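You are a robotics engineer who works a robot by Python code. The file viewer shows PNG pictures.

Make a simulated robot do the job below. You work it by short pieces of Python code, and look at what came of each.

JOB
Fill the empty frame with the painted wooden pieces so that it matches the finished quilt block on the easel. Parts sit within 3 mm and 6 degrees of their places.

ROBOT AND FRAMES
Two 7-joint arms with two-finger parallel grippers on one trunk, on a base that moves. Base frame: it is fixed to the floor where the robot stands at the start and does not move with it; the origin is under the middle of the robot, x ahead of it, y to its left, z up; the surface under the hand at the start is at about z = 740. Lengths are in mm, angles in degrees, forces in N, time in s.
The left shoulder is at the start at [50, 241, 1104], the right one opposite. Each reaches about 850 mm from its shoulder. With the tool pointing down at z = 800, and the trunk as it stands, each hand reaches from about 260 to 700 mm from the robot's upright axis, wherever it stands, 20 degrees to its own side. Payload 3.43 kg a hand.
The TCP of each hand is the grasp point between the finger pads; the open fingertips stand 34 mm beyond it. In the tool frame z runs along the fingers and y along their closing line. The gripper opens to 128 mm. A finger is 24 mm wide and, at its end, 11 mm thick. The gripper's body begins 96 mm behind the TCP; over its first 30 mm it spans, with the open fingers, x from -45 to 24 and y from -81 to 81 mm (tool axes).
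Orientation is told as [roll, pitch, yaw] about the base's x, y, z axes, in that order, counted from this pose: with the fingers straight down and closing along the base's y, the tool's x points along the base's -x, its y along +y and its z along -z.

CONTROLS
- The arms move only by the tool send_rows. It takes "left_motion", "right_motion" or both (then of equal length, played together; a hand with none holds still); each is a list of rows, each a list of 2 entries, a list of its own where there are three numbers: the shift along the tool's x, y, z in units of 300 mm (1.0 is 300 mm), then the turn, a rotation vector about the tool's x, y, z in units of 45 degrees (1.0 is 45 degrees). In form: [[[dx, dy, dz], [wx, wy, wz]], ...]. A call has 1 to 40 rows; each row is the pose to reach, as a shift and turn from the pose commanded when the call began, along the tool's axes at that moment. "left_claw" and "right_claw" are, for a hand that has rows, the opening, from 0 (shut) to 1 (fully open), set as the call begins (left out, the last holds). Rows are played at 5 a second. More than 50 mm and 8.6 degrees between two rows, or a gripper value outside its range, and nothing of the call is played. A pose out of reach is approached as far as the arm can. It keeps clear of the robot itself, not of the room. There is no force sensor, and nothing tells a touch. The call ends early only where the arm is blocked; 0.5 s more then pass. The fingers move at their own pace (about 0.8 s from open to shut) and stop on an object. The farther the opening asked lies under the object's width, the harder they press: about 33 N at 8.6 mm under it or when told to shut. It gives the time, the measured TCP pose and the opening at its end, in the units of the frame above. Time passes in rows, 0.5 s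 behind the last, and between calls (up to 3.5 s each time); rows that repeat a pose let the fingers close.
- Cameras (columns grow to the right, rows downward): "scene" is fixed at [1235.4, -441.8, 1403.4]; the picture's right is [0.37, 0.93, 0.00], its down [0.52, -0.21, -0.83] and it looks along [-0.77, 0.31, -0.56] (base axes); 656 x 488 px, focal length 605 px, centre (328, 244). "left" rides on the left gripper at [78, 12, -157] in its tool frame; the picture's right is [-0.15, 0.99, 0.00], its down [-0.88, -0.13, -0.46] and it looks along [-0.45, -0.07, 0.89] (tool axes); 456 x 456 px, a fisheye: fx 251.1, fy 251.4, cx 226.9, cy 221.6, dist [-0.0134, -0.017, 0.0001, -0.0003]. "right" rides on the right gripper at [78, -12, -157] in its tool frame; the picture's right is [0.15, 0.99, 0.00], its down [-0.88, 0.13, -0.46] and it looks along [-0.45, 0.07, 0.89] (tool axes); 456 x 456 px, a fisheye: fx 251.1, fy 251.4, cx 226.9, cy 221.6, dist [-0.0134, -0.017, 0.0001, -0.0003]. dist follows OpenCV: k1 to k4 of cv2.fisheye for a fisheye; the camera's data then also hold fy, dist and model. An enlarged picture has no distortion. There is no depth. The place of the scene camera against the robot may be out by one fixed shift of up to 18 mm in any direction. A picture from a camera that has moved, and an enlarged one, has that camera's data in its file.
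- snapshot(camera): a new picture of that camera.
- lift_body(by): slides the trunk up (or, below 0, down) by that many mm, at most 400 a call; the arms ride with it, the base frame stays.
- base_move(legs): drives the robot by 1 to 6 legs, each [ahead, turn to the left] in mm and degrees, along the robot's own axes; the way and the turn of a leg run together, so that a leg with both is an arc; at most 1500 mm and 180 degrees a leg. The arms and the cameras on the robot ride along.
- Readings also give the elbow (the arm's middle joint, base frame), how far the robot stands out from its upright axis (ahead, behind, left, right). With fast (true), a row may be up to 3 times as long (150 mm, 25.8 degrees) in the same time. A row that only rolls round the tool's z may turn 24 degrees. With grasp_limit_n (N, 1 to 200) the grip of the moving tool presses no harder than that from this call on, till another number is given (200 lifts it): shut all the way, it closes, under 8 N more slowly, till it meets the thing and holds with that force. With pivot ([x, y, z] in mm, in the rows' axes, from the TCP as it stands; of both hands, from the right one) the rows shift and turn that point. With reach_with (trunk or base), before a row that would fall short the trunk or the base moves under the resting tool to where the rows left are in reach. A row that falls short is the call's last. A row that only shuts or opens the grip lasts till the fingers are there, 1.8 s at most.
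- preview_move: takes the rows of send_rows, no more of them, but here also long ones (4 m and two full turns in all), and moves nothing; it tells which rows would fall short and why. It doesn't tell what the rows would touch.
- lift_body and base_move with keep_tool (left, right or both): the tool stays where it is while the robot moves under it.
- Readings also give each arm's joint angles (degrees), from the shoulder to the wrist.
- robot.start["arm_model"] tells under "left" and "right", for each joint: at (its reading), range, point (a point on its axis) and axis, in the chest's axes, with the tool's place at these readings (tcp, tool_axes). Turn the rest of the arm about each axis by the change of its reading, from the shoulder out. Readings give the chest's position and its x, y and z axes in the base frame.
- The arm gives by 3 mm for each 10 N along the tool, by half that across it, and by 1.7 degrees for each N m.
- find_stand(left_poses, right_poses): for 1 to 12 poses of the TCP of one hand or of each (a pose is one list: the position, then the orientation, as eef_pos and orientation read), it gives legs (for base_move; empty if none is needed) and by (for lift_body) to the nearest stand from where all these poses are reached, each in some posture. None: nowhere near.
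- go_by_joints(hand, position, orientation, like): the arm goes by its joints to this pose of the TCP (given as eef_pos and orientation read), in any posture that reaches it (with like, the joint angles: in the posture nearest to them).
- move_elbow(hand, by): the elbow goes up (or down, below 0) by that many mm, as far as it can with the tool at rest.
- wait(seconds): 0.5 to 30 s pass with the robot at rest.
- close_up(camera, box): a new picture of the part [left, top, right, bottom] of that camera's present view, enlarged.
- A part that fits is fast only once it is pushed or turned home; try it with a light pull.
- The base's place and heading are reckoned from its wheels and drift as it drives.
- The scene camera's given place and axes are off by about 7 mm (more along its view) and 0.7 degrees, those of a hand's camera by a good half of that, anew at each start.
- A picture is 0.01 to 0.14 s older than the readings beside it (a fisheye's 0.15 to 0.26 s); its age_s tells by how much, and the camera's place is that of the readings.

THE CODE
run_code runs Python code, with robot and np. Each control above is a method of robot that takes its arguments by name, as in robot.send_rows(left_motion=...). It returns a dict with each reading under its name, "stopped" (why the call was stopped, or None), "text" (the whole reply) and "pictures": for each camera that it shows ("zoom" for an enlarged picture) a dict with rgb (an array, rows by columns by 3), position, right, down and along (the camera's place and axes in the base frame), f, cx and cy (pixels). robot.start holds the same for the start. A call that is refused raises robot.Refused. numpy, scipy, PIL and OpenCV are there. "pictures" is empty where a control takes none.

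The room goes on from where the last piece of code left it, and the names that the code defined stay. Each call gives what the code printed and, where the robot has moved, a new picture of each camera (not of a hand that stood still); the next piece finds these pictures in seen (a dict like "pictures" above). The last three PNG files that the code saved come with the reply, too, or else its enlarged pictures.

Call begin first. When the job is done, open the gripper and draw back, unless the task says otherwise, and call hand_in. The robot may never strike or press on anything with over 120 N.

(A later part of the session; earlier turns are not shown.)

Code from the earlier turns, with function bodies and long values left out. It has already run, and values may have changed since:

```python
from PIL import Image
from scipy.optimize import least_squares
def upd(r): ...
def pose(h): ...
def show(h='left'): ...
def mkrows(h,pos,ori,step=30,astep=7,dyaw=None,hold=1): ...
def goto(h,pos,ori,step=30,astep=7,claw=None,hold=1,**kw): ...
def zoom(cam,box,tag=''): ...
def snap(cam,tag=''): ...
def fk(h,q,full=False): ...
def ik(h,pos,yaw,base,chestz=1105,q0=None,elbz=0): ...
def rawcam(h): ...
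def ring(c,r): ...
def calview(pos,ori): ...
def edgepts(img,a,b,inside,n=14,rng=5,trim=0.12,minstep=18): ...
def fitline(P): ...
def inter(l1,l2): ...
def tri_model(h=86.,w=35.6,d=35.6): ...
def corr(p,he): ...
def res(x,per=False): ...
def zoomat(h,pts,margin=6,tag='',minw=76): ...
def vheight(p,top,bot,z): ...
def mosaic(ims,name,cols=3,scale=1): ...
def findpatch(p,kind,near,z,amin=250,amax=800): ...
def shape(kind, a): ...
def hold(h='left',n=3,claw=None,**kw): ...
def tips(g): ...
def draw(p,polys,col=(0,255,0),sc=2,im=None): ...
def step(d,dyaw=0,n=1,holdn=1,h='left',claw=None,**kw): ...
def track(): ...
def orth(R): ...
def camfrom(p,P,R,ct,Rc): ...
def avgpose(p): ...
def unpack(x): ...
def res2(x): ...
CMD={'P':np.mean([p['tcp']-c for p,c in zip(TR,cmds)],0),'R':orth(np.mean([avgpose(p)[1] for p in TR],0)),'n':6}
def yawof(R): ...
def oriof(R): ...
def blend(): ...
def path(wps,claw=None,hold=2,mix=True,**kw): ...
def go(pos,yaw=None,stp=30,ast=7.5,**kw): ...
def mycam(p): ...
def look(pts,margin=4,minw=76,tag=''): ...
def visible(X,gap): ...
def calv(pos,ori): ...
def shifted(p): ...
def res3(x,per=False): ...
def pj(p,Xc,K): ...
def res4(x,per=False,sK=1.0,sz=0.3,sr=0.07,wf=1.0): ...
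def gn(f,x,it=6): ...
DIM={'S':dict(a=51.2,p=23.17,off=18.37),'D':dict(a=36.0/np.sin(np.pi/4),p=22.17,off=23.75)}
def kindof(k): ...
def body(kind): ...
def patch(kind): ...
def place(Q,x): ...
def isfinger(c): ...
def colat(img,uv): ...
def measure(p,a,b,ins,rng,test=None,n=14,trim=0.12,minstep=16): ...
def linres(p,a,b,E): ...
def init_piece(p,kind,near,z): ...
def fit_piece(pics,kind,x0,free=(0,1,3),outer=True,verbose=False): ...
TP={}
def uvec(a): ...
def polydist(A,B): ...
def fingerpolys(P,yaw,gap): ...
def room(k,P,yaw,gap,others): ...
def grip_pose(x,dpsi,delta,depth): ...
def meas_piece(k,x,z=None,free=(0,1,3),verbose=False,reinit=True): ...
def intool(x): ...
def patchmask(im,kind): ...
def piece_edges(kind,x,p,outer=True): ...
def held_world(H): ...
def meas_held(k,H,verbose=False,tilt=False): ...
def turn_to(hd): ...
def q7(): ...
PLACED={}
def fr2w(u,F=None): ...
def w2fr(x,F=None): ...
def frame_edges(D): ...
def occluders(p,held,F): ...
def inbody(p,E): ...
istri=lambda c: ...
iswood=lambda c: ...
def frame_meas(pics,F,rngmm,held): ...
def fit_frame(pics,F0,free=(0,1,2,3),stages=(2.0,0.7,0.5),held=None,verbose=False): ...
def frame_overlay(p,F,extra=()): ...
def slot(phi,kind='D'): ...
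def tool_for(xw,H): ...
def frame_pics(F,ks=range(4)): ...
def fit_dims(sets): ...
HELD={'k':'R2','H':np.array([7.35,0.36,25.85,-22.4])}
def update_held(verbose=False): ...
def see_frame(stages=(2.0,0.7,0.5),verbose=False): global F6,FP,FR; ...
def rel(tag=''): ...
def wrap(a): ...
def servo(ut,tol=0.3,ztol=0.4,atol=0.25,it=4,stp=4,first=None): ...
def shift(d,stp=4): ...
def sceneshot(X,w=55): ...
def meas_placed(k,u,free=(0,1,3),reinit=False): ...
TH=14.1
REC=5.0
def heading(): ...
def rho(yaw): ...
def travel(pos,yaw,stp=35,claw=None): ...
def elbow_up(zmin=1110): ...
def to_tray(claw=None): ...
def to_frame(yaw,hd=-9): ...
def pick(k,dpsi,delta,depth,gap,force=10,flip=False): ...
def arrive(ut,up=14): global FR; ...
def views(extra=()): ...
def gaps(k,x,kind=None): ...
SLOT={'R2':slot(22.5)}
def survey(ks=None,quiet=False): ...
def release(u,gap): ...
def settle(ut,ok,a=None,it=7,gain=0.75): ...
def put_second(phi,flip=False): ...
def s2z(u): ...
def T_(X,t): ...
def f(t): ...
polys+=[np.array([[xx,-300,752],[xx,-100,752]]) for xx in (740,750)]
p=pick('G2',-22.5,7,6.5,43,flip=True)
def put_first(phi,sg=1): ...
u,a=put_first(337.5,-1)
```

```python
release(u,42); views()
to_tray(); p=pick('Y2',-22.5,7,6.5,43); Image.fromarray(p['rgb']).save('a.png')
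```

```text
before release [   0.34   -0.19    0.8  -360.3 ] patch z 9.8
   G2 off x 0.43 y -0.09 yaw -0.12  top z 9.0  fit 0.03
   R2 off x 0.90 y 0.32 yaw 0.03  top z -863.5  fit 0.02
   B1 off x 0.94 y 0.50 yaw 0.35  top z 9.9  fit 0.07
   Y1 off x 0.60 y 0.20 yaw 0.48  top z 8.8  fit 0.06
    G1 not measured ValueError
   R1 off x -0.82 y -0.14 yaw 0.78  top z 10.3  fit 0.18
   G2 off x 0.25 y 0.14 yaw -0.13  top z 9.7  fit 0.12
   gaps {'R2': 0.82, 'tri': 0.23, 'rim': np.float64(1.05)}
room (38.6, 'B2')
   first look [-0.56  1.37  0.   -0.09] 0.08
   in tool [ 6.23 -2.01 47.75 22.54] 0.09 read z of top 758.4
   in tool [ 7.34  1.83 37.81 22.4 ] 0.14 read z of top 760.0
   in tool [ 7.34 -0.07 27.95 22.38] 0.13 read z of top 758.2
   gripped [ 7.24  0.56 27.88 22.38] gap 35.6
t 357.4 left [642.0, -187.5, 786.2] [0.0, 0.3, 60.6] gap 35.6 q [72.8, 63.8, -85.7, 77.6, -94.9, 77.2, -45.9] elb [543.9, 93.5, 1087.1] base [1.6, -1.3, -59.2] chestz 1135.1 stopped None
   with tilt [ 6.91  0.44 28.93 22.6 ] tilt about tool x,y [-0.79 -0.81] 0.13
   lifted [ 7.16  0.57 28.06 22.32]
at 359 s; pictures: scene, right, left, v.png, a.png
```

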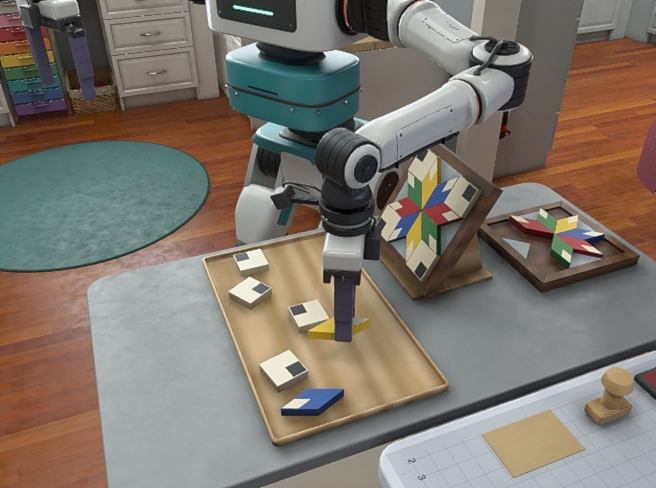

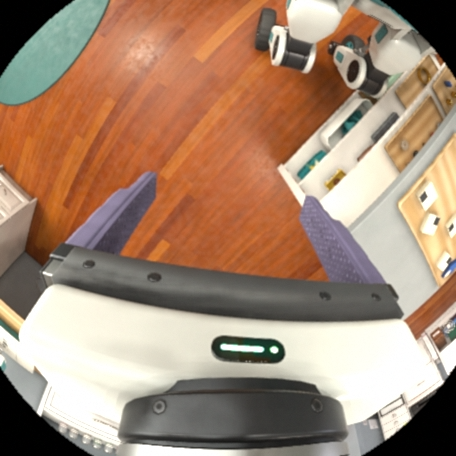

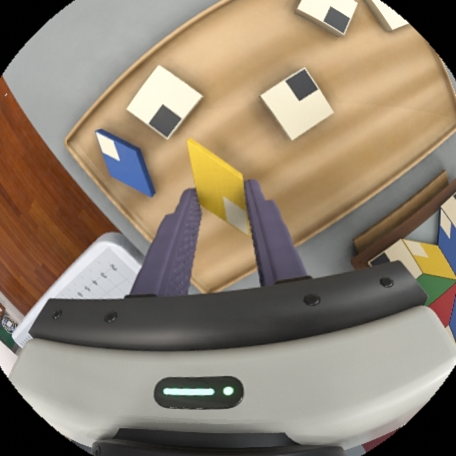

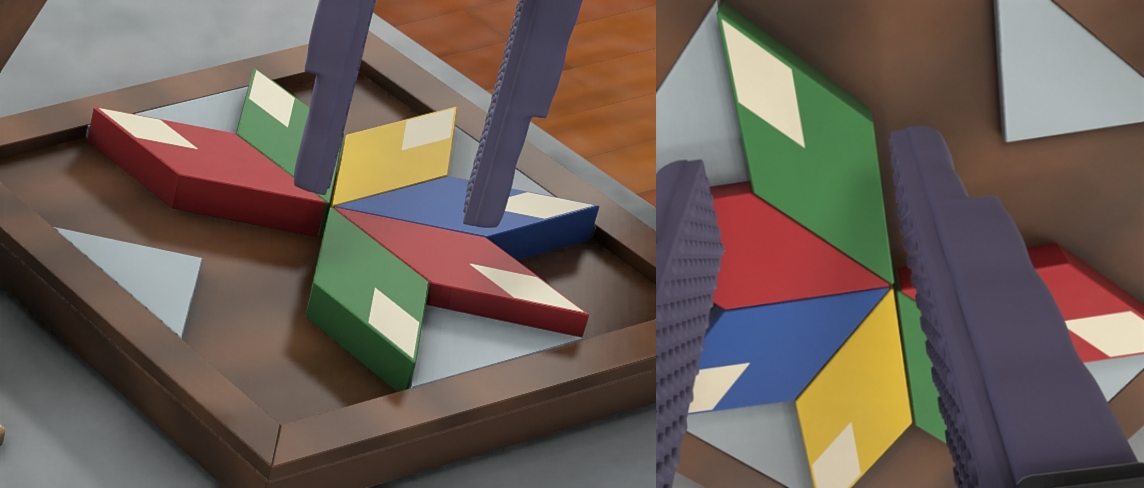

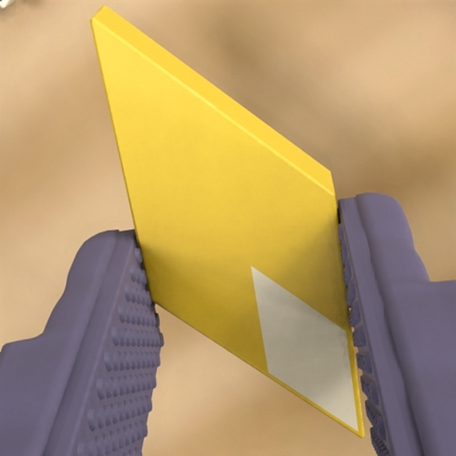

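```python
def survey(ks=None):
    for k in (ks or list(PLACED)):
        try:
            v,zf,e,p=meas_placed(k,np.r_[PLACED[k][:2],TH-REC,PLACED[k][3]])
            d=v-SLOT[k]; d[3]=wrap(d[3]); ok=e<0.45 and np.hypot(*(v-PLACED[k])[:2])<3 and 7<zf<11.5
            if ok: PLACED[k]=v
            print('   %s off x %.2f y %.2f yaw %.2f  top z %.1f  fit %.2f %s'%(k,d[0],d[1],d[3],zf,e,'' if ok else '(not taken)'))
        except Exception as ex: print('   ',k,'not measured',type(ex).__name__)
def put_second(phi,sg=1):
    u=slot(phi); e1=phi-22.5*sg; off=np.r_[2.5*uvec(e1+90*sg),0]; k=HELD['k']
    to_frame(phi-HELD['H'][3])
    a=arrive(u+off,up=17); survey()
    a=servo(u+off+[0,0,8,0],tol=1.3,ztol=1.2,it=2,first=a)
    ut=u+np.r_[0.35*uvec(e1-90*sg),0]+[0,0,7,0]
    a,ok=settle(ut,lambda a,d:gaps(k,a)['tri']>0.5 and gaps(k,a)['rim']>0.7 and np.hypot(*d[:2])<0.9 and abs(d[2])<1,a,gain=0.65); assert ok
    z0=HELD['zfree']; shift(np.array([0,0,-(a[2]-u[2]-3.0),0]),stp=1.2); a=rel()[0]; print('   in',a-u,gaps(k,a),HELD['H'],HELD['zfree'])
    assert a[2]-u[2]<4.2 and abs(HELD['zfree']-z0)<0.6
    ut=u+np.r_[0.3*uvec(e1),0]+[0,0,0.9,0]
    a,ok=settle(ut,lambda a,d:np.hypot(*d[:2])<0.5 and abs(d[2])<0.8,a,it=5,gain=0.65)
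    return u,a
u,a=put_second(292.5,-1); views()
```

```text
frame [522.64 302.15 763.33  -0.09] moved [ 0.62  2.67 -0.02 -0.28] 0.13/147
t 371.9 left [539.1, 249.7, 826.0] [0.0, 0.3, -90.1] gap 35.6 q [78.4, 52.0, -86.6, 88.3, -97.2, 84.3, 133.4] elb [309.5, 439.6, 1093.7] base [0.7, 0.7, -7.1] chestz 1136.2 stopped None
   hover err [ 1.12  1.13  8.34 -0.09]
   R2 off x 0.87 y 0.58 yaw 0.17  top z 9.2  fit 0.04 
   B1 off x 0.93 y 0.58 yaw 0.37  top z 9.3  fit 0.04 
   Y1 off x 0.69 y 0.11 yaw 0.60  top z 8.5  fit 0.13 
   G1 off x -0.24 y 0.14 yaw 0.47  top z 9.4  fit 0.06 
   R1 off x -0.48 y -0.29 yaw 0.99  top z 9.9  fit 0.17 
   G2 off x 0.50 y 0.51 yaw 0.12  top z 9.3  fit 0.04 
   err [-0.75 -0.95  8.98 -0.05] | H [ 7.21  0.53 27.88 22.4 ] zf 27.62 | fit 0.00/0 tilt [-0.11 -0.34]
   err [ 0.34 -0.96 -0.45 -0.08] | H [ 7.21  0.52 27.88 22.43] zf 27.61 | fit 0.18/122 tilt [-0.18 -0.39]
   err [-1.68 -2.98  0.55 -0.08] {'G2': 4.27, 'tri': -2.47, 'rim': np.float64(-1.5)} zf 27.6
   err [-0.53  0.11  0.48  0.36] {'G2': 1.39, 'tri': 0.54, 'rim': np.float64(1.73)} zf 27.6
   in [  -0.12    0.54    3.58 -359.68] {'G2': 1.16, 'tri': 0.78, 'rim': np.float64(1.9)} [ 7.21  0.53 27.88 22.39] 27.61253918784171
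   err [-0.34  0.75  2.68  0.32] {'G2': 1.16, 'tri': 0.78, 'rim': np.float64(1.9)} zf 27.6
   err [ 0.56  0.18 -0.05 -0.22] {'G2': 0.7, 'tri': 0.88, 'rim': np.float64(1.15)} zf 27.6
   err [ 0.54  0.21 -0.06 -0.11] {'G2': 0.77, 'tri': 0.97, 'rim': np.float64(1.22)} zf 27.6
   err [-0.68  0.18 -0.05  0.36] {'G2': 1.81, 'tri': 0.12, 'rim': np.float64(1.34)} zf 27.7
   err [ 0.27 -0.44 -0.26 -0.26] {'G2': 1.31, 'tri': 0.21, 'rim': np.float64(0.53)} zf 27.6
   err [-0.11 -0.26 -0.28 -0.15] {'G2': 1.54, 'tri': 0.15, 'rim': np.float64(0.74)} zf 27.5
at 380 s; pictures: scene, right, left, v.png
```

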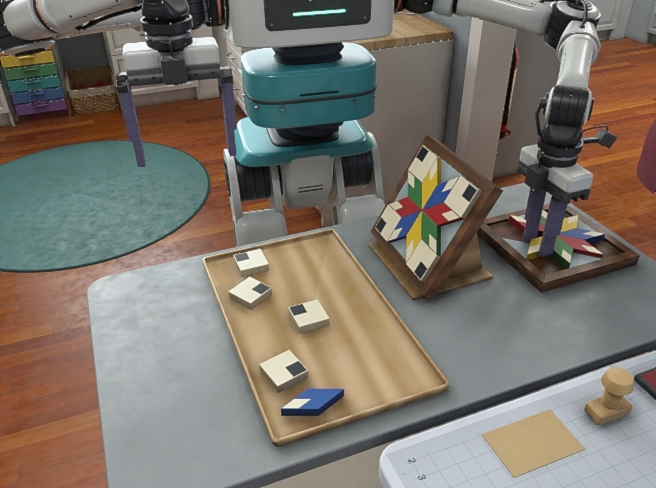

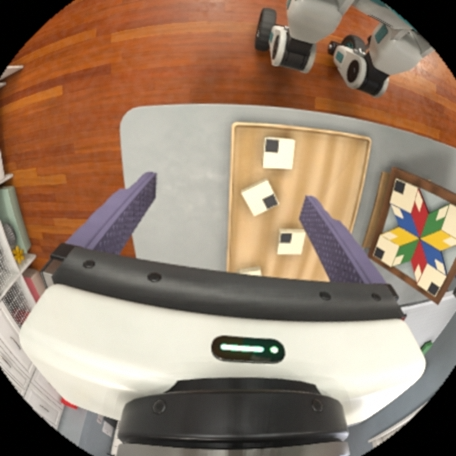

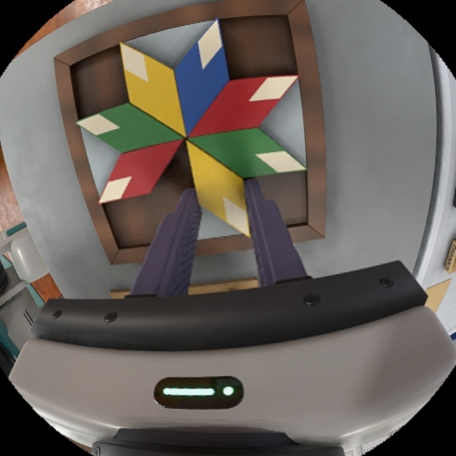

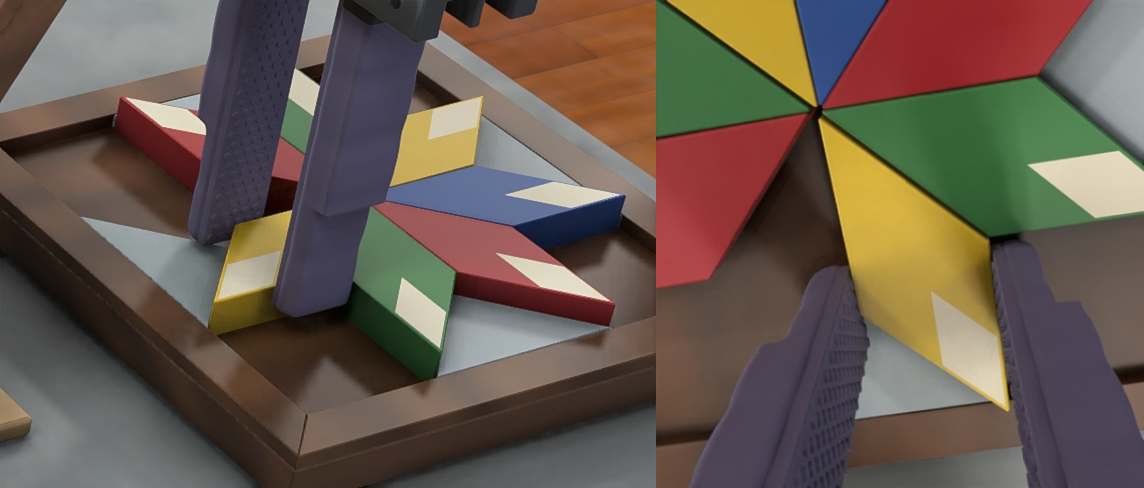

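```python
release(u,42); views()
def to_tray(hd=-58,claw=None):
    P=CMD['P']
    if P[2]<880: go([P[0],P[1],885],stp=25,hold=0,mix=False)
    y=yawof(CMD['R']); r_=rho(y)
    travel([490,265,1030],y if 25<r_<290 else np.clip(r_,25,290)+heading(),claw=claw); turn_to(hd)
to_tray(-65); show(); p=pick('B2',-22.5,0,3.2,43); Image.fromarray(p['rgb']).save('a.png')
```

```text
before release [   0.1    -0.47    0.62 -360.15] patch z 9.8
   Y2 off x 0.22 y -0.28 yaw -0.14  top z 9.0  fit 0.04 
   R2 off x 0.87 y 0.33 yaw 0.09  top z 9.6  fit 0.09 
   B1 off x 0.91 y 0.46 yaw 0.28  top z 9.6  fit 0.07 
   Y1 off x 0.62 y 0.00 yaw 0.54  top z 8.8  fit 0.06 
   G1 off x -0.32 y 0.03 yaw 0.38  top z 9.8  fit 0.11 
   R1 off x -0.62 y -0.29 yaw 0.90  top z 9.7  fit 0.12 
   G2 off x 0.59 y 0.27 yaw -0.15  top z 9.6  fit 0.07 
   Y2 off x 0.22 y -0.41 yaw -0.15  top z 8.9  fit 0.06 
   gaps {'G2': 1.52, 'tri': 0.28, 'rim': np.float64(0.8)}
t 388.4 left [477.1, -289.2, 1028.9] [-0.1, 0.0, -149.7] gap 41.5 q [98.9, 58.3, -78.5, 97.6, -82.5, 108.2, 138.0] elb [545.6, -12.3, 1168.3] base [1.1, -3.3, -66.5] chestz 1136.9 stopped None
room (12.1, 'S4')
   first look [ 0.61 -3.13  0.   -0.21] 0.13
   in tool [ 0.79 -0.36 48.87 21.89] 0.26 read z of top 759.3
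   in tool [ 0.38  0.85 37.86 22.54] 0.28 read z of top 758.8
   in tool [ 0.16 -0.03 31.39 22.42] 0.29 read z of top 759.1
   in tool [-0.22  0.4  30.78 22.46]
   gripped [-0.35  0.61 30.98 22.38] gap 35.5
t 398.4 left [707.3, -267.8, 790.6] [0.0, 0.0, -113.8] gap 35.5 q [73.7, 55.1, -83.3, 47.7, -92.4, 78.7, 125.1] elb [535.5, -24.3, 1084.5] base [1.1, -3.3, -66.6] chestz 1136.9 stopped None
   with tilt [-0.42  0.52 31.2  22.58] tilt about tool x,y [-0.2  -0.21] 0.21
   lifted [-0.32  0.55 30.91 22.52]
at 400 s; pictures: scene, right, left, v.png, a.png
```

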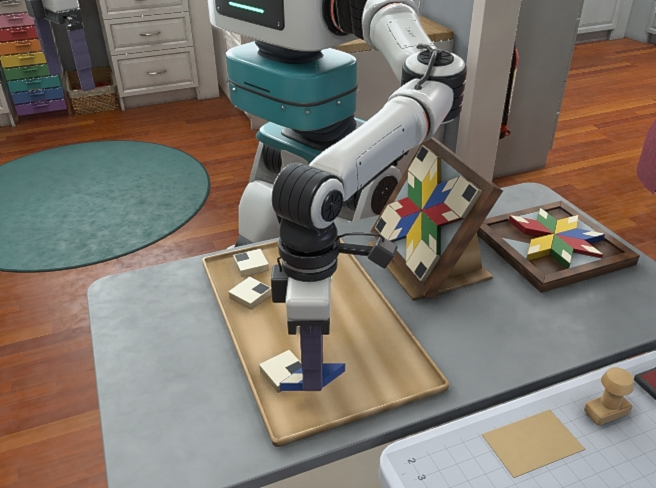

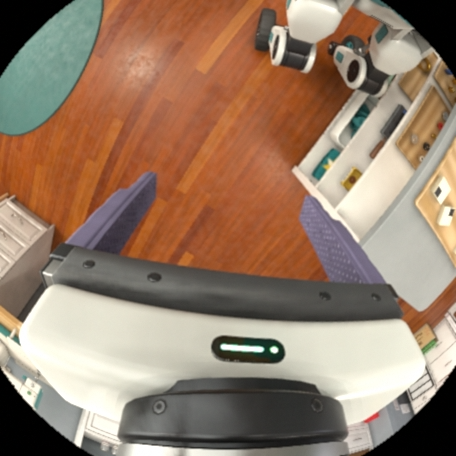

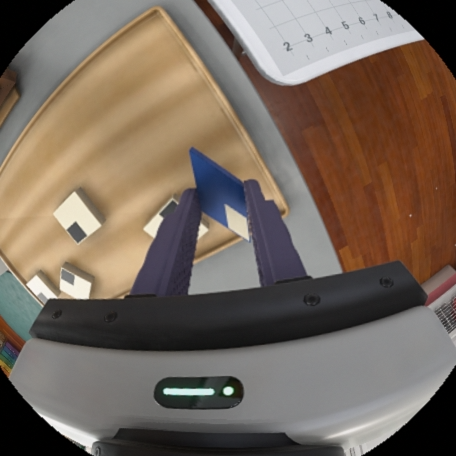

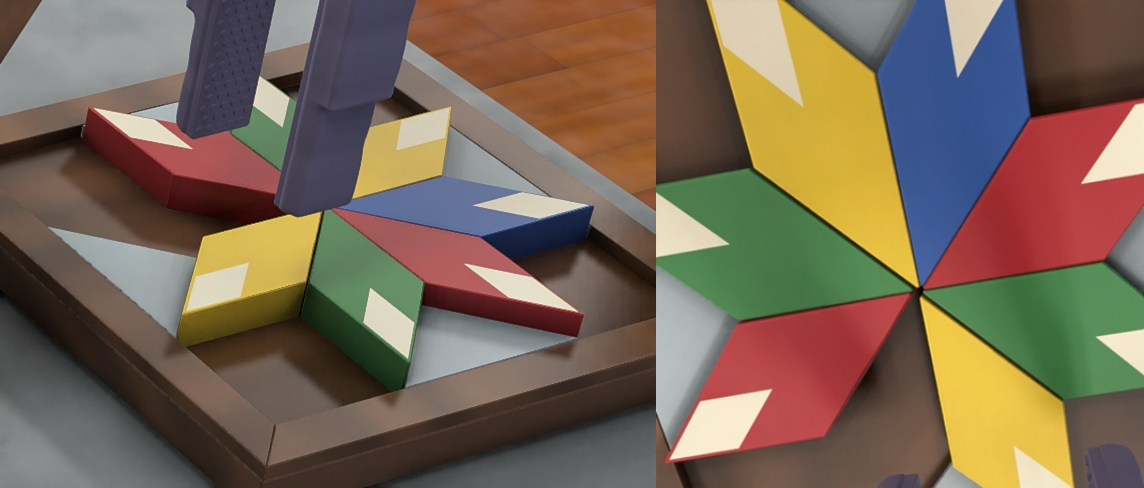

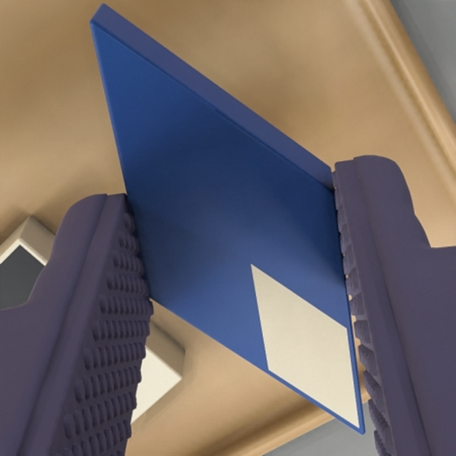

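```python
phi=247.5; u=slot(phi); off=np.r_[6*uvec(phi),0]; k='B2'
to_frame(phi-HELD['H'][3])
a=arrive(u+off,up=18); survey(); print(gaps(k,a))
a,ok=settle(u+off+[0,0,17,0],lambda a,d:min(gaps(k,a)['R1'],gaps(k,a)['Y2'])>2.0 and abs(d[2])<2.5,a,gain=0.65); assert ok
shift(np.array([0,0,-(a[2]-u[2]-8.0),0]),stp=2); a=rel()[0]; print(a-u,gaps(k,a),HELD['H'],HELD['zfree'])
views()
```

```text
frame [523.22 300.74 762.54  -0.09] moved [ 1.46 -0.84  0.07 -0.28] 0.10/175
t 410.7 left [502.7, 250.8, 828.0] [0.1, 0.1, -135.2] gap 35.5 q [73.1, 57.1, -80.9, 98.1, -99.7, 86.1, 92.5] elb [288.1, 460.4, 1086.3] base [0.8, 1.6, -7.1] chestz 1136.9 stopped None
   hover err [ 1.35 -1.22  6.71  0.02]
   R2 off x 0.83 y 0.48 yaw 0.12  top z 9.8  fit 0.11 
   B1 off x 0.87 y 0.57 yaw 0.30  top z 9.7  fit 0.11 
   Y1 off x 0.60 y 0.13 yaw 0.59  top z 8.9  fit 0.05 
   G1 off x -0.37 y 0.14 yaw 0.38  top z 9.6  fit 0.11 
   R1 off x -0.54 y -0.16 yaw 0.90  top z -1248.5  fit 0.01 (not taken)
   G2 off x 0.57 y 0.37 yaw -0.13  top z 9.5  fit 0.07 
   Y2 off x 0.17 y -0.22 yaw -0.06  top z 8.9  fit 0.04 
{'R1': 3.38, 'Y2': 3.29, 'tri': -2.0, 'rim': np.float64(-4.63)}
   err [-0.06 -0.33  1.77  0.08] {'R1': 3.38, 'Y2': 3.29, 'tri': -2.0, 'rim': np.float64(-4.63)} zf 30.6
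[  -1.76   -6.43    8.42 -359.93] {'R1': 4.2, 'Y2': 2.69, 'tri': -2.82, 'rim': np.float64(-5.19)} [-0.38  0.46 30.98 22.68] 30.589658004415668
at 414 s; pictures: scene, right, left, v.png
```

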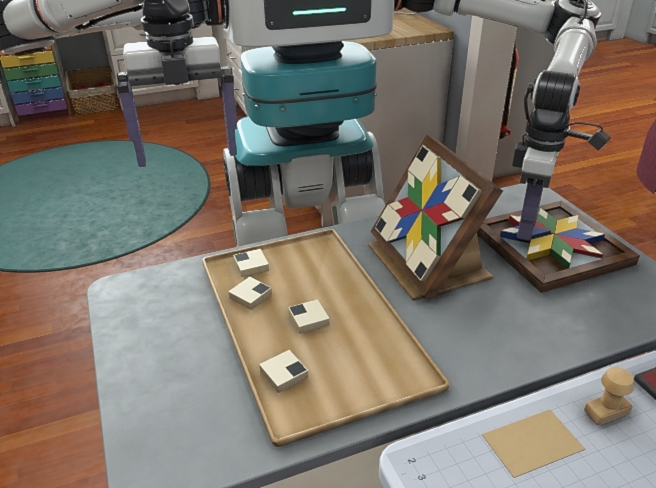

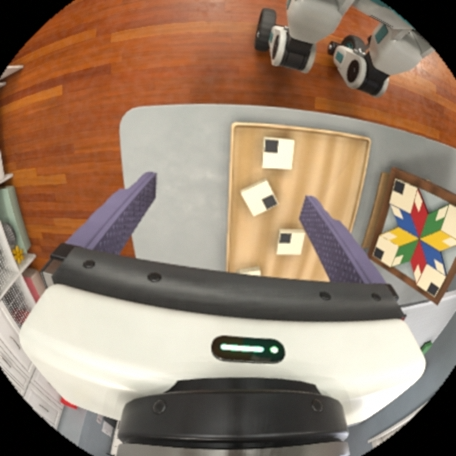

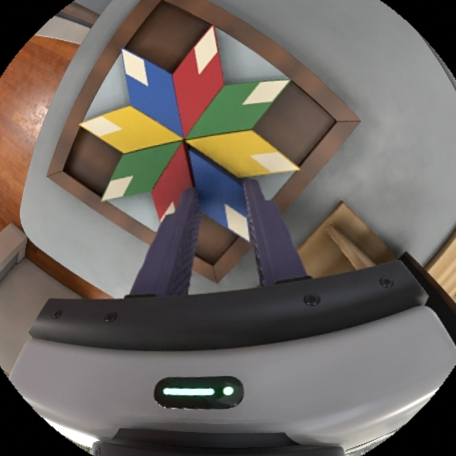

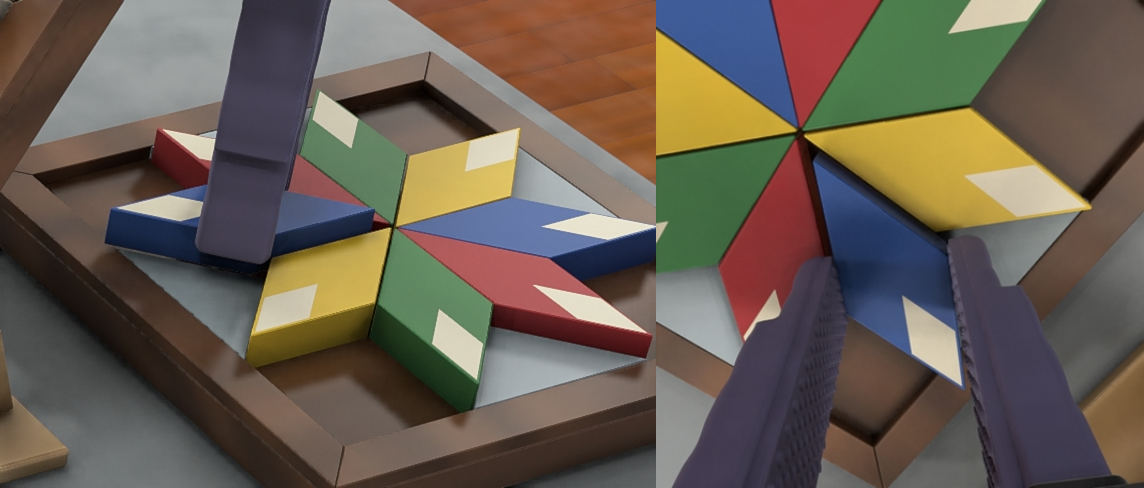

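```python
ut=u+np.r_[0.4*uvec(135),0]+[0,0,7,0]
a,ok=settle(ut+np.r_[1.2*uvec(phi),0],lambda a,d:np.hypot(*d[:2])<1.2,a,it=2,gain=0.65)
a,ok=settle(ut,lambda a,d:gaps(k,a)['tri']>0.6 and gaps(k,a)['rim']>0.8 and np.hypot(*d[:2])<0.8 and abs(d[2])<1,a,gain=0.65); assert ok
z0=HELD['zfree']; zrel=34-HELD['H'][2]+0.8
shift(np.array([0,0,-(a[2]-u[2]-zrel),0]),stp=1.0); a=rel()[0]; print('in',a-u,zrel,gaps(k,a),HELD['H'],HELD['zfree'],z0)
views()
```

```text
err [-1.02 -5.61  1.42  0.07] {'R1': 4.2, 'Y2': 2.69, 'tri': -2.82, 'rim': np.float64(-5.19)} zf 30.6
   err [-0.16 -0.73 -0.06  0.04] {'R1': 1.36, 'Y2': 1.83, 'tri': 0.03, 'rim': np.float64(-0.31)} zf 30.6
   err [-0.62 -1.84 -0.06  0.04] {'R1': 1.36, 'Y2': 1.83, 'tri': 0.03, 'rim': np.float64(-0.31)} zf 30.6
   err [-0.13 -0.47 -0.18  0.04] {'R1': 0.73, 'Y2': 1.34, 'tri': 0.66, 'rim': np.float64(1.06)} zf 30.6
in [  -0.39    0.06    4.34 -359.94] 3.8170167419491206 {'R1': 0.58, 'Y2': 1.32, 'tri': 0.8, 'rim': np.float64(1.3)} [-0.38  0.46 30.98 22.67] 30.602781547454743 30.619595132001972
at 417 s; pictures: scene, left, v.png
```

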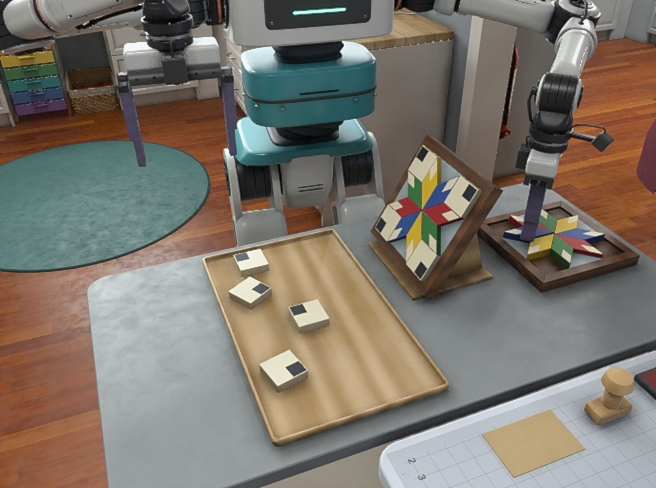

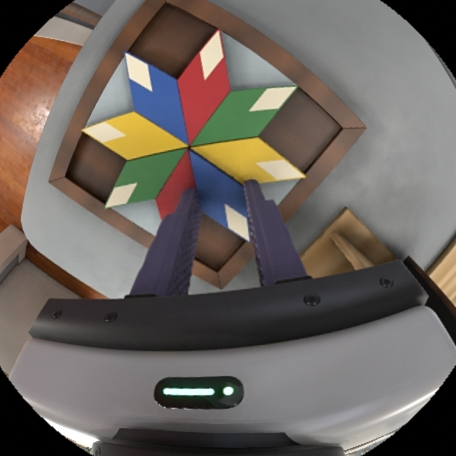

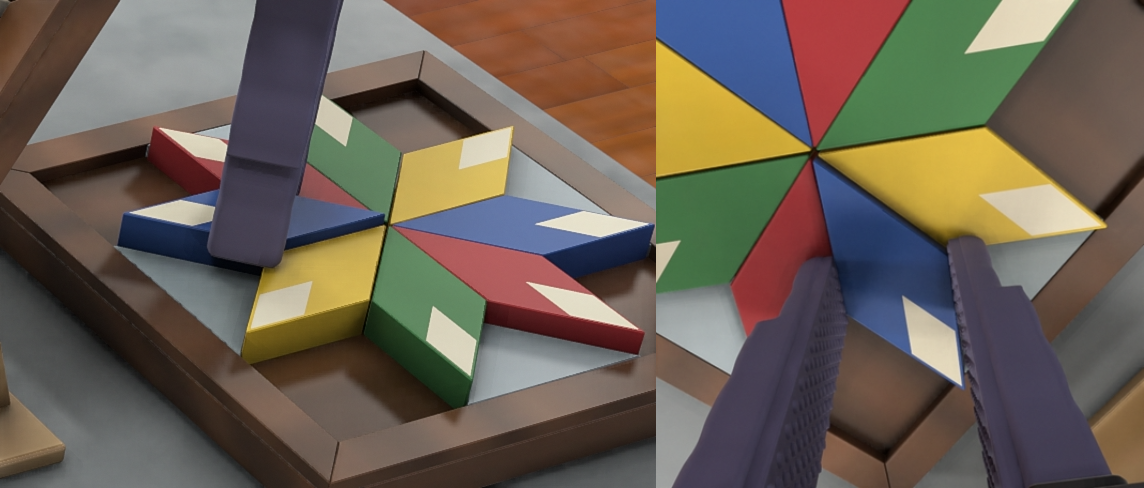

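```python
release(u,42); views()
to_tray(-60); p=pick('S4',45,0,3.2,59); Image.fromarray(p['rgb']).save('a.png')
```

```text
before release [  -0.39    0.06    4.34 -359.94] patch z 13.5
   B2 off x -0.28 y -0.24 yaw -0.49  top z 9.4  fit 0.07 
   R2 off x 0.74 y 0.70 yaw -0.04  top z 9.8  fit 0.10 
   B1 off x 0.85 y 0.80 yaw 0.16  top z 9.6  fit 0.07 
   Y1 off x 0.63 y 0.43 yaw 0.46  top z 8.6  fit 0.07 
   G1 off x -0.39 y 0.58 yaw 0.24  top z 9.2  fit 0.04 
    R1 not measured ValueError
   G2 off x 0.41 y 0.56 yaw -0.28  top z 9.6  fit 0.08 
   Y2 off x -0.08 y -0.06 yaw -0.25  top z 8.9  fit 0.04 
   B2 off x -0.51 y -0.07 yaw -0.60  top z 10.0  fit 0.17 
   gaps {'R1': 0.5, 'Y2': 0.92, 'tri': 0.76, 'rim': np.float64(1.38)}
room (55.2, 'S2')
   first look [0.17 3.02 0.   0.06] 0.34
   in tool [ -0.04   0.78  48.31 -44.87] 0.41 read z of top 759.1
   in tool [ -0.19   0.55  37.16 -45.06] 0.44 read z of top 760.2
   in tool [ -0.1   -0.08  31.3  -44.89] 0.48 read z of top 759.6
   in tool [ -0.3   -0.25  31.46 -44.87]
   in tool [ -0.29  -0.07  30.49 -44.91]
   gripped [  0.51   0.46  30.24 -44.91] gap 51.0
t 436.0 left [637.4, -280.0, 788.9] [0.2, 0.4, 102.2] gap 51.0 q [74.8, 49.2, -84.4, 60.8, -95.6, 79.7, -5.2] elb [532.1, -1.7, 1080.8] base [-3.4, 2.6, -61.3] chestz 1136.0 stopped None
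   with tilt [ -0.     0.31  31.92 -45.1 ] tilt about tool x,y [ 1.07 -1.03] 0.29
   lifted [  0.54   0.33  30.51 -44.66]
at 438 s; pictures: scene, right, left, v.png, a.png
```

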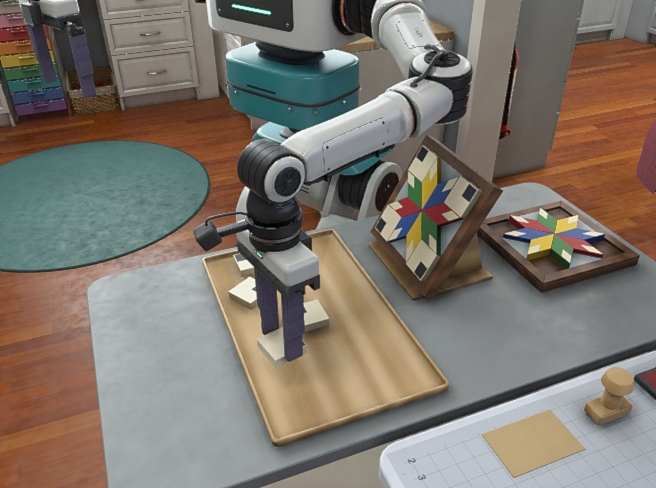

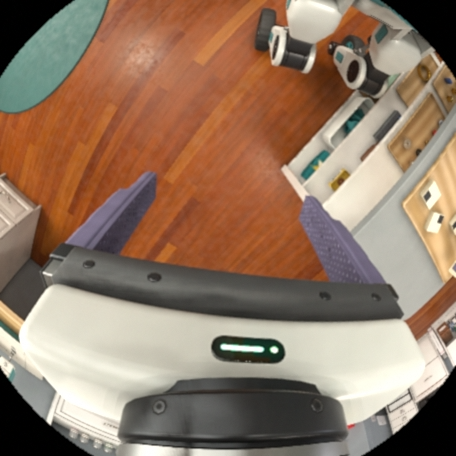

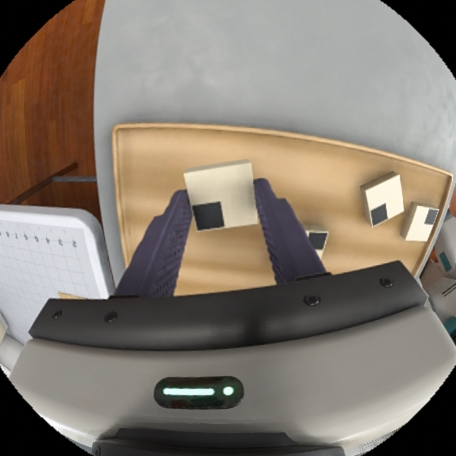

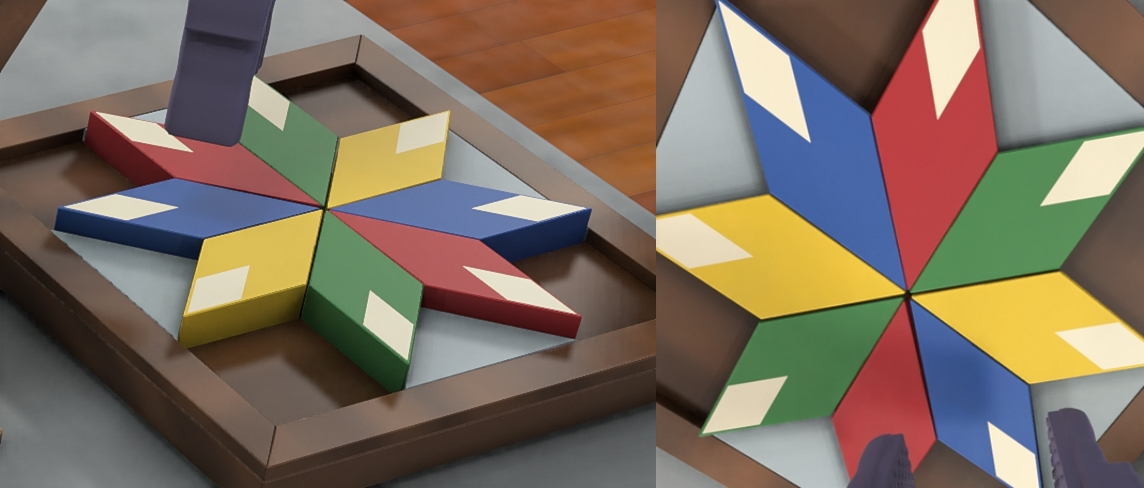

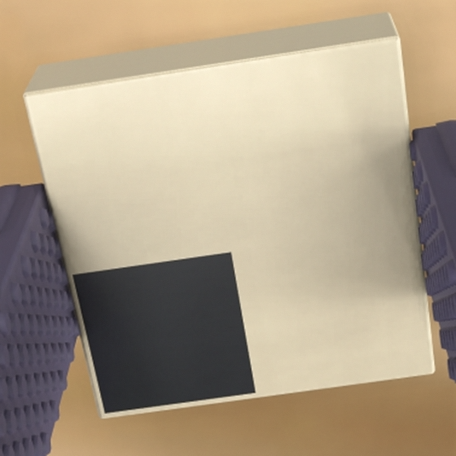

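```python
def calib_square(p,x):
    M=[]
    for a,b,i_,tg in piece_edges('S',x,p,True):
        E=measure(p,*place(np.array([a,b,i_]),x),3,trim=0.2 if tg=='p' else 0.12); M.append((tg,E))
    keep=dict(DIM['S'])
    def f(v,per=False):
        DIM['S'].update(a=51.1,p=v[4],off=v[5]); ed=piece_edges('S',x,p,True)
        r=[linres(p,*place(np.array(e[:2]),v[:4]),E) for e,(tg,E) in zip(ed,M) if len(E)]
        return r if per else np.concatenate(r)
    s=least_squares(f,np.r_[x,23.17,18.37],loss='soft_l1',f_scale=0.3); print(intool(s.x[:4]),s.x[4:],[(m[0],round(float(np.median(r)),2)) for m,r in zip(M,f(s.x,True))]); DIM['S'].update(keep); return s.x
update_held(); v=calib_square(HELD['p'],held_world(HELD['H']))
def square_hover(phi):
    u=slot(phi,'S'); off=np.r_[3*np.sqrt(2)*uvec(phi),0]; k=HELD['k']
    to_frame(phi-HELD['H'][3])
    a=arrive(u+off,up=18); survey()
    nb=lambda a:min(v for j,v in gaps(k,a).items() if j not in('tri','rim'))
    a,ok=settle(u+off+[0,0,17,0],lambda a,d:nb(a)>1.8 and abs(d[2])<2.5,a,gain=0.65); assert ok
    shift(np.array([0,0,-(a[2]-u[2]-8.0),0]),stp=2); a=rel()[0]; print(a-u,gaps(k,a),HELD['H'],HELD['zfree'])
    return u,a
u,a=square_hover(45); v=calib_square(HELD['p'],held_world(HELD['H'])); views()
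```

```text
[ -0.01   0.25  31.54 -44.91] [23.34 18.37] [('p', -0.07), ('p', 0.03), ('p', -0.05), ('p', 0.05), ('o0', -0.01), ('o1', 0.03)]
   frame [520.11 305.27 762.89   0.42] moved [-1.2   2.8   0.39  0.13] 0.11/159
t 448.3 left [584.7, 371.6, 826.8] [-0.1, -0.2, 89.9] gap 51.0 q [75.3, 55.9, -79.7, 68.4, -97.0, 85.1, -70.6] elb [293.0, 449.5, 1090.9] base [2.3, -0.4, -7.3] chestz 1136.0 stopped None
   hover err [-0.23  1.05  7.54 -0.08]
   R2 off x 0.73 y 0.62 yaw 0.03  top z 9.7  fit 0.12 
   B1 off x 0.80 y 0.61 yaw 0.26  top z -863.8  fit 0.03 (not taken)
   Y1 off x 0.60 y 0.22 yaw 0.56  top z 8.6  fit 0.10 
   G1 off x -0.43 y 0.37 yaw 0.36  top z 9.8  fit 0.12 
   R1 off x -0.78 y -0.00 yaw 0.80  top z 10.2  fit 0.18 
   G2 off x 0.43 y 0.46 yaw -0.17  top z 9.7  fit 0.10 
   Y2 off x 0.04 y -0.20 yaw -0.19  top z 9.2  fit 0.04 
   B2 off x -0.40 y -0.20 yaw -0.48  top z 10.4  fit 0.16 
   err [ 0.33 -0.6   0.83 -0.34] {'R2': 2.41, 'B1': 3.1, 'tri': 2.54, 'rim': np.float64(-2.75)} zf 29.8
[ 3.76  2.35  7.96 -0.06] {'R2': 2.47, 'B1': 3.65, 'tri': 2.6, 'rim': np.float64(-3.05)} [  0.66   0.38  30.24 -44.67] 30.064187799249442
[  0.15   0.32  31.28 -44.88] [23.34 18.44] [('p', -0.11), ('p', 0.06), ('p', -0.08), ('p', 0.09), ('o0', 0.04), ('o1', 0.09), ('o3', -0.18)]
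at 451 s; pictures: scene, right, left, v.png
```

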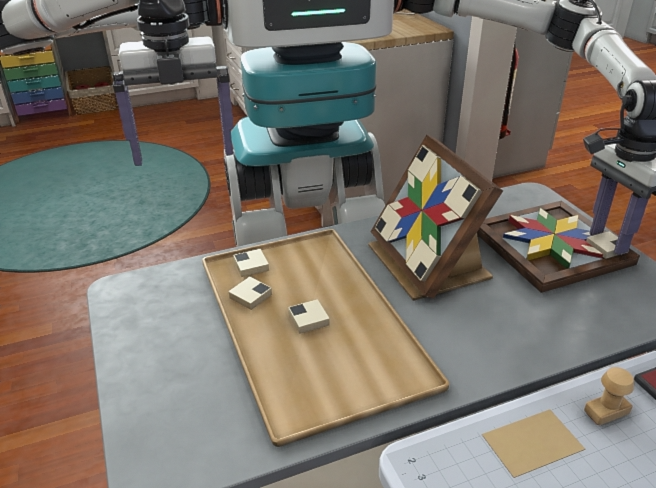

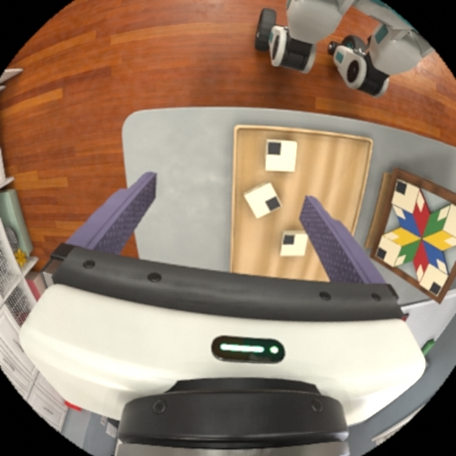

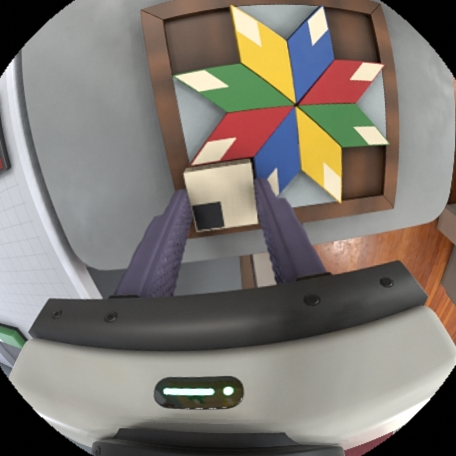

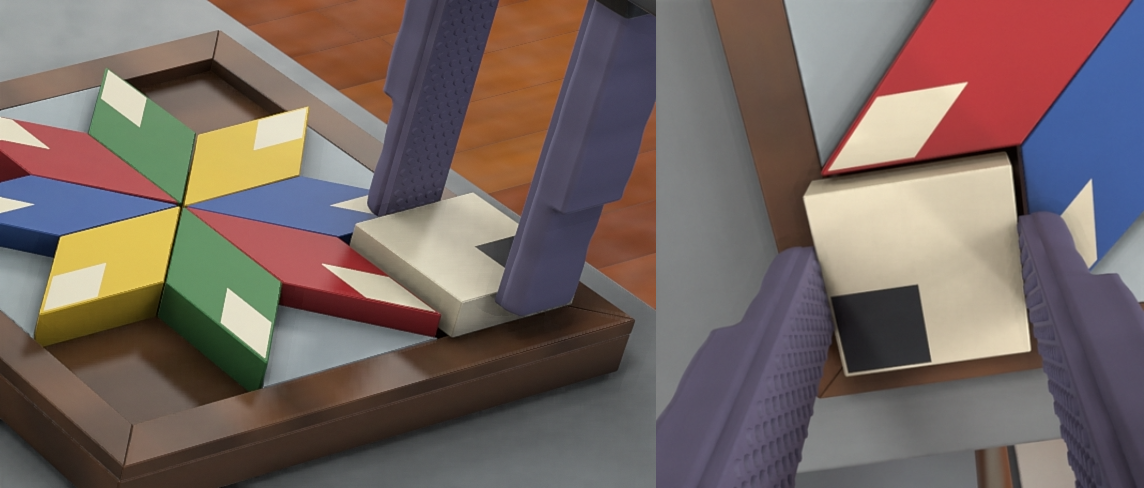

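```python
DIM['S'].update(a=51.05,p=23.25,off=18.38); HELD['H'][:]=[0.42,0.35,30.7,-44.8]
def square_in(u,inset=0.2):
    k=HELD['k']; phi=u[3]; ut=u+np.r_[-inset*np.sqrt(2)*uvec(phi),0]+[0,0,7,0]
    a,ok=settle(ut+np.r_[1.0*uvec(phi),0],lambda a,d:np.hypot(*d[:2])<1.2,None,it=2,gain=0.65)
    a,ok=settle(ut,lambda a,d:gaps(k,a)['rim']>0.65 and np.hypot(*d[:2])<0.8 and abs(d[2])<1,a,gain=0.6); assert ok
    z0=HELD['zfree']; zrel=34-HELD['H'][2]+0.7
    shift(np.array([0,0,-(a[2]-u[2]-zrel),0]),stp=1.0); a=rel()[0]; print('in',a-u,zrel,gaps(k,a),HELD['H'],HELD['zfree'],z0)
    return a
a=square_in(u); views()
```

```text
err [ 3.27  2.13  0.47 -0.3 ] {'R2': 2.74, 'B1': 3.64, 'tri': 2.87, 'rim': np.float64(-3.1)} zf 30.7
   err [-0.63  0.29  0.25  0.16] {'R2': 0.97, 'B1': -0.06, 'tri': 0.17, 'rim': np.float64(-0.06)} zf 30.7
   err [0.08 1.   0.25 0.16] {'R2': 0.97, 'B1': -0.06, 'tri': 0.17, 'rim': np.float64(-0.06)} zf 30.7
   err [0.05 0.87 0.3  0.15] {'R2': 0.85, 'B1': -0.09, 'tri': 0.23, 'rim': np.float64(0.07)} zf 30.6
   err [ 0.51 -0.4   0.18  0.09] {'R2': -0.39, 'B1': 0.34, 'tri': 0.17, 'rim': np.float64(0.46)} zf 30.7
   err [ 0.49 -0.1  -0.09  0.14] {'R2': -0.12, 'B1': 0.34, 'tri': 0.39, 'rim': np.float64(0.45)} zf 30.7
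   err [-0.02  0.19 -0.04  0.16] {'R2': 0.16, 'B1': -0.16, 'tri': 0.66, 'rim': np.float64(0.74)} zf 30.7
in [0.34 0.19 3.63 0.3 ] 3.9999417150414276 {'R2': 0.3, 'B1': 0.34, 'tri': 0.75, 'rim': np.float64(0.33)} [  0.35   0.38  30.7  -44.95] 30.622788725655727 30.677649430061432
at 456 s; pictures: scene, left, v.png
```

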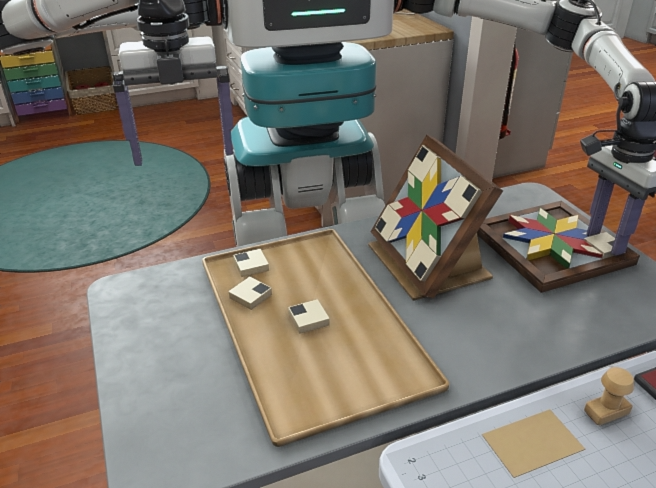

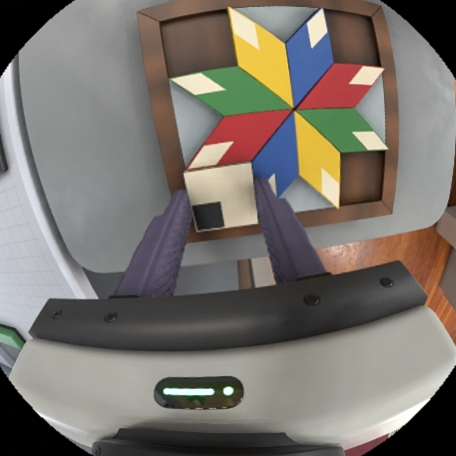

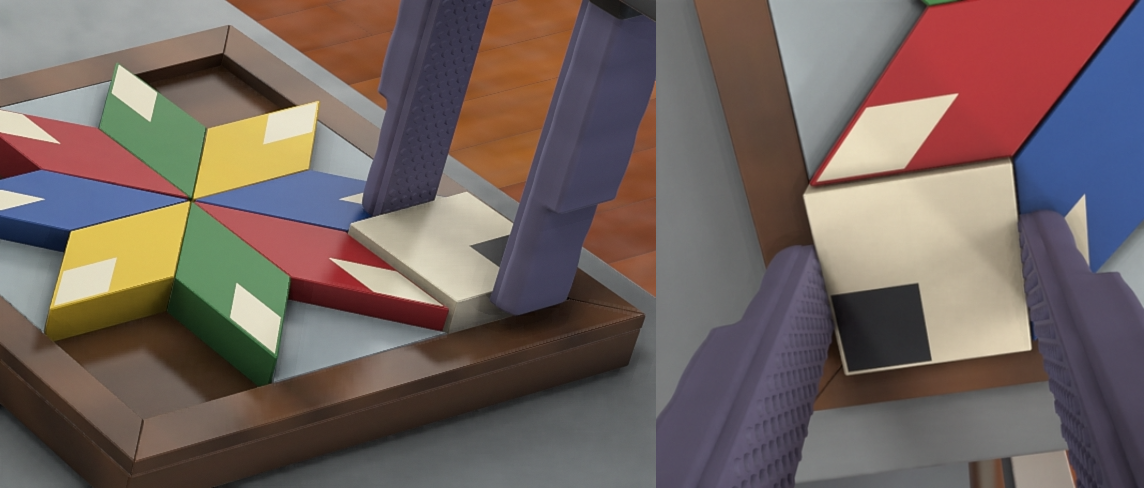

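```python
release(u,56); views()
to_tray(-56); p=pick('S3',45,0,3.3,59); Image.fromarray(p['rgb']).save('a.png')
```

```text
before release [0.34 0.19 3.63 0.3 ] patch z 13.0
   S4 off x -0.03 y 0.00 yaw -0.14  top z 8.8  fit 0.13 
    R2 not measured ValueError
   B1 off x -0.15 y 0.30 yaw -0.06  top z 9.3  fit 0.02 
   Y1 off x -0.22 y 0.22 yaw 0.11  top z 8.9  fit 0.05 
   G1 off x -0.33 y 0.14 yaw 0.33  top z 9.8  fit 0.11 
   R1 off x -0.65 y -0.16 yaw 0.79  top z 10.3  fit 0.17 
   G2 off x 0.47 y -0.30 yaw 0.10  top z 9.3  fit 0.03 
   Y2 off x 0.19 y -0.30 yaw -0.16  top z 8.6  fit 0.09 
   B2 off x -0.18 y -0.34 yaw -0.47  top z 10.2  fit 0.13 
   S4 off x 0.17 y -0.21 yaw -0.22  top z 8.6  fit 0.17 
   gaps {'R2': -0.08, 'B1': 1.09, 'tri': 0.55, 'rim': np.float64(0.54)}
room (18.7, 'S1')
   first look [2.   1.09 0.   0.43] 0.28
   in tool [  0.39   1.34  48.86 -45.1 ] 0.41 read z of top 758.8
   in tool [ -0.14   0.77  36.74 -45.17] 0.42 read z of top 758.7
   in tool [ -0.02  -1.42  31.31 -44.64] 0.44 read z of top 758.4
   in tool [ -0.08   0.26  30.41 -45.2 ]
   gripped [ -0.25   0.34  30.49 -45.14] gap 50.8
t 473.9 left [446.4, -274.2, 789.3] [-0.1, -0.2, 119.7] gap 50.8 q [74.4, 46.3, -88.5, 97.0, -101.8, 81.9, 49.1] elb [527.5, 9.1, 1074.2] base [-2.8, -0.6, -58.0] chestz 1134.8 stopped None
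   with tilt [ -0.11   0.43  30.15 -45.29] tilt about tool x,y [0.24 0.08] 0.38
   lifted [ -0.11   0.41  30.15 -45.2 ]
at 475 s; pictures: scene, right, left, v.png, a.png
```

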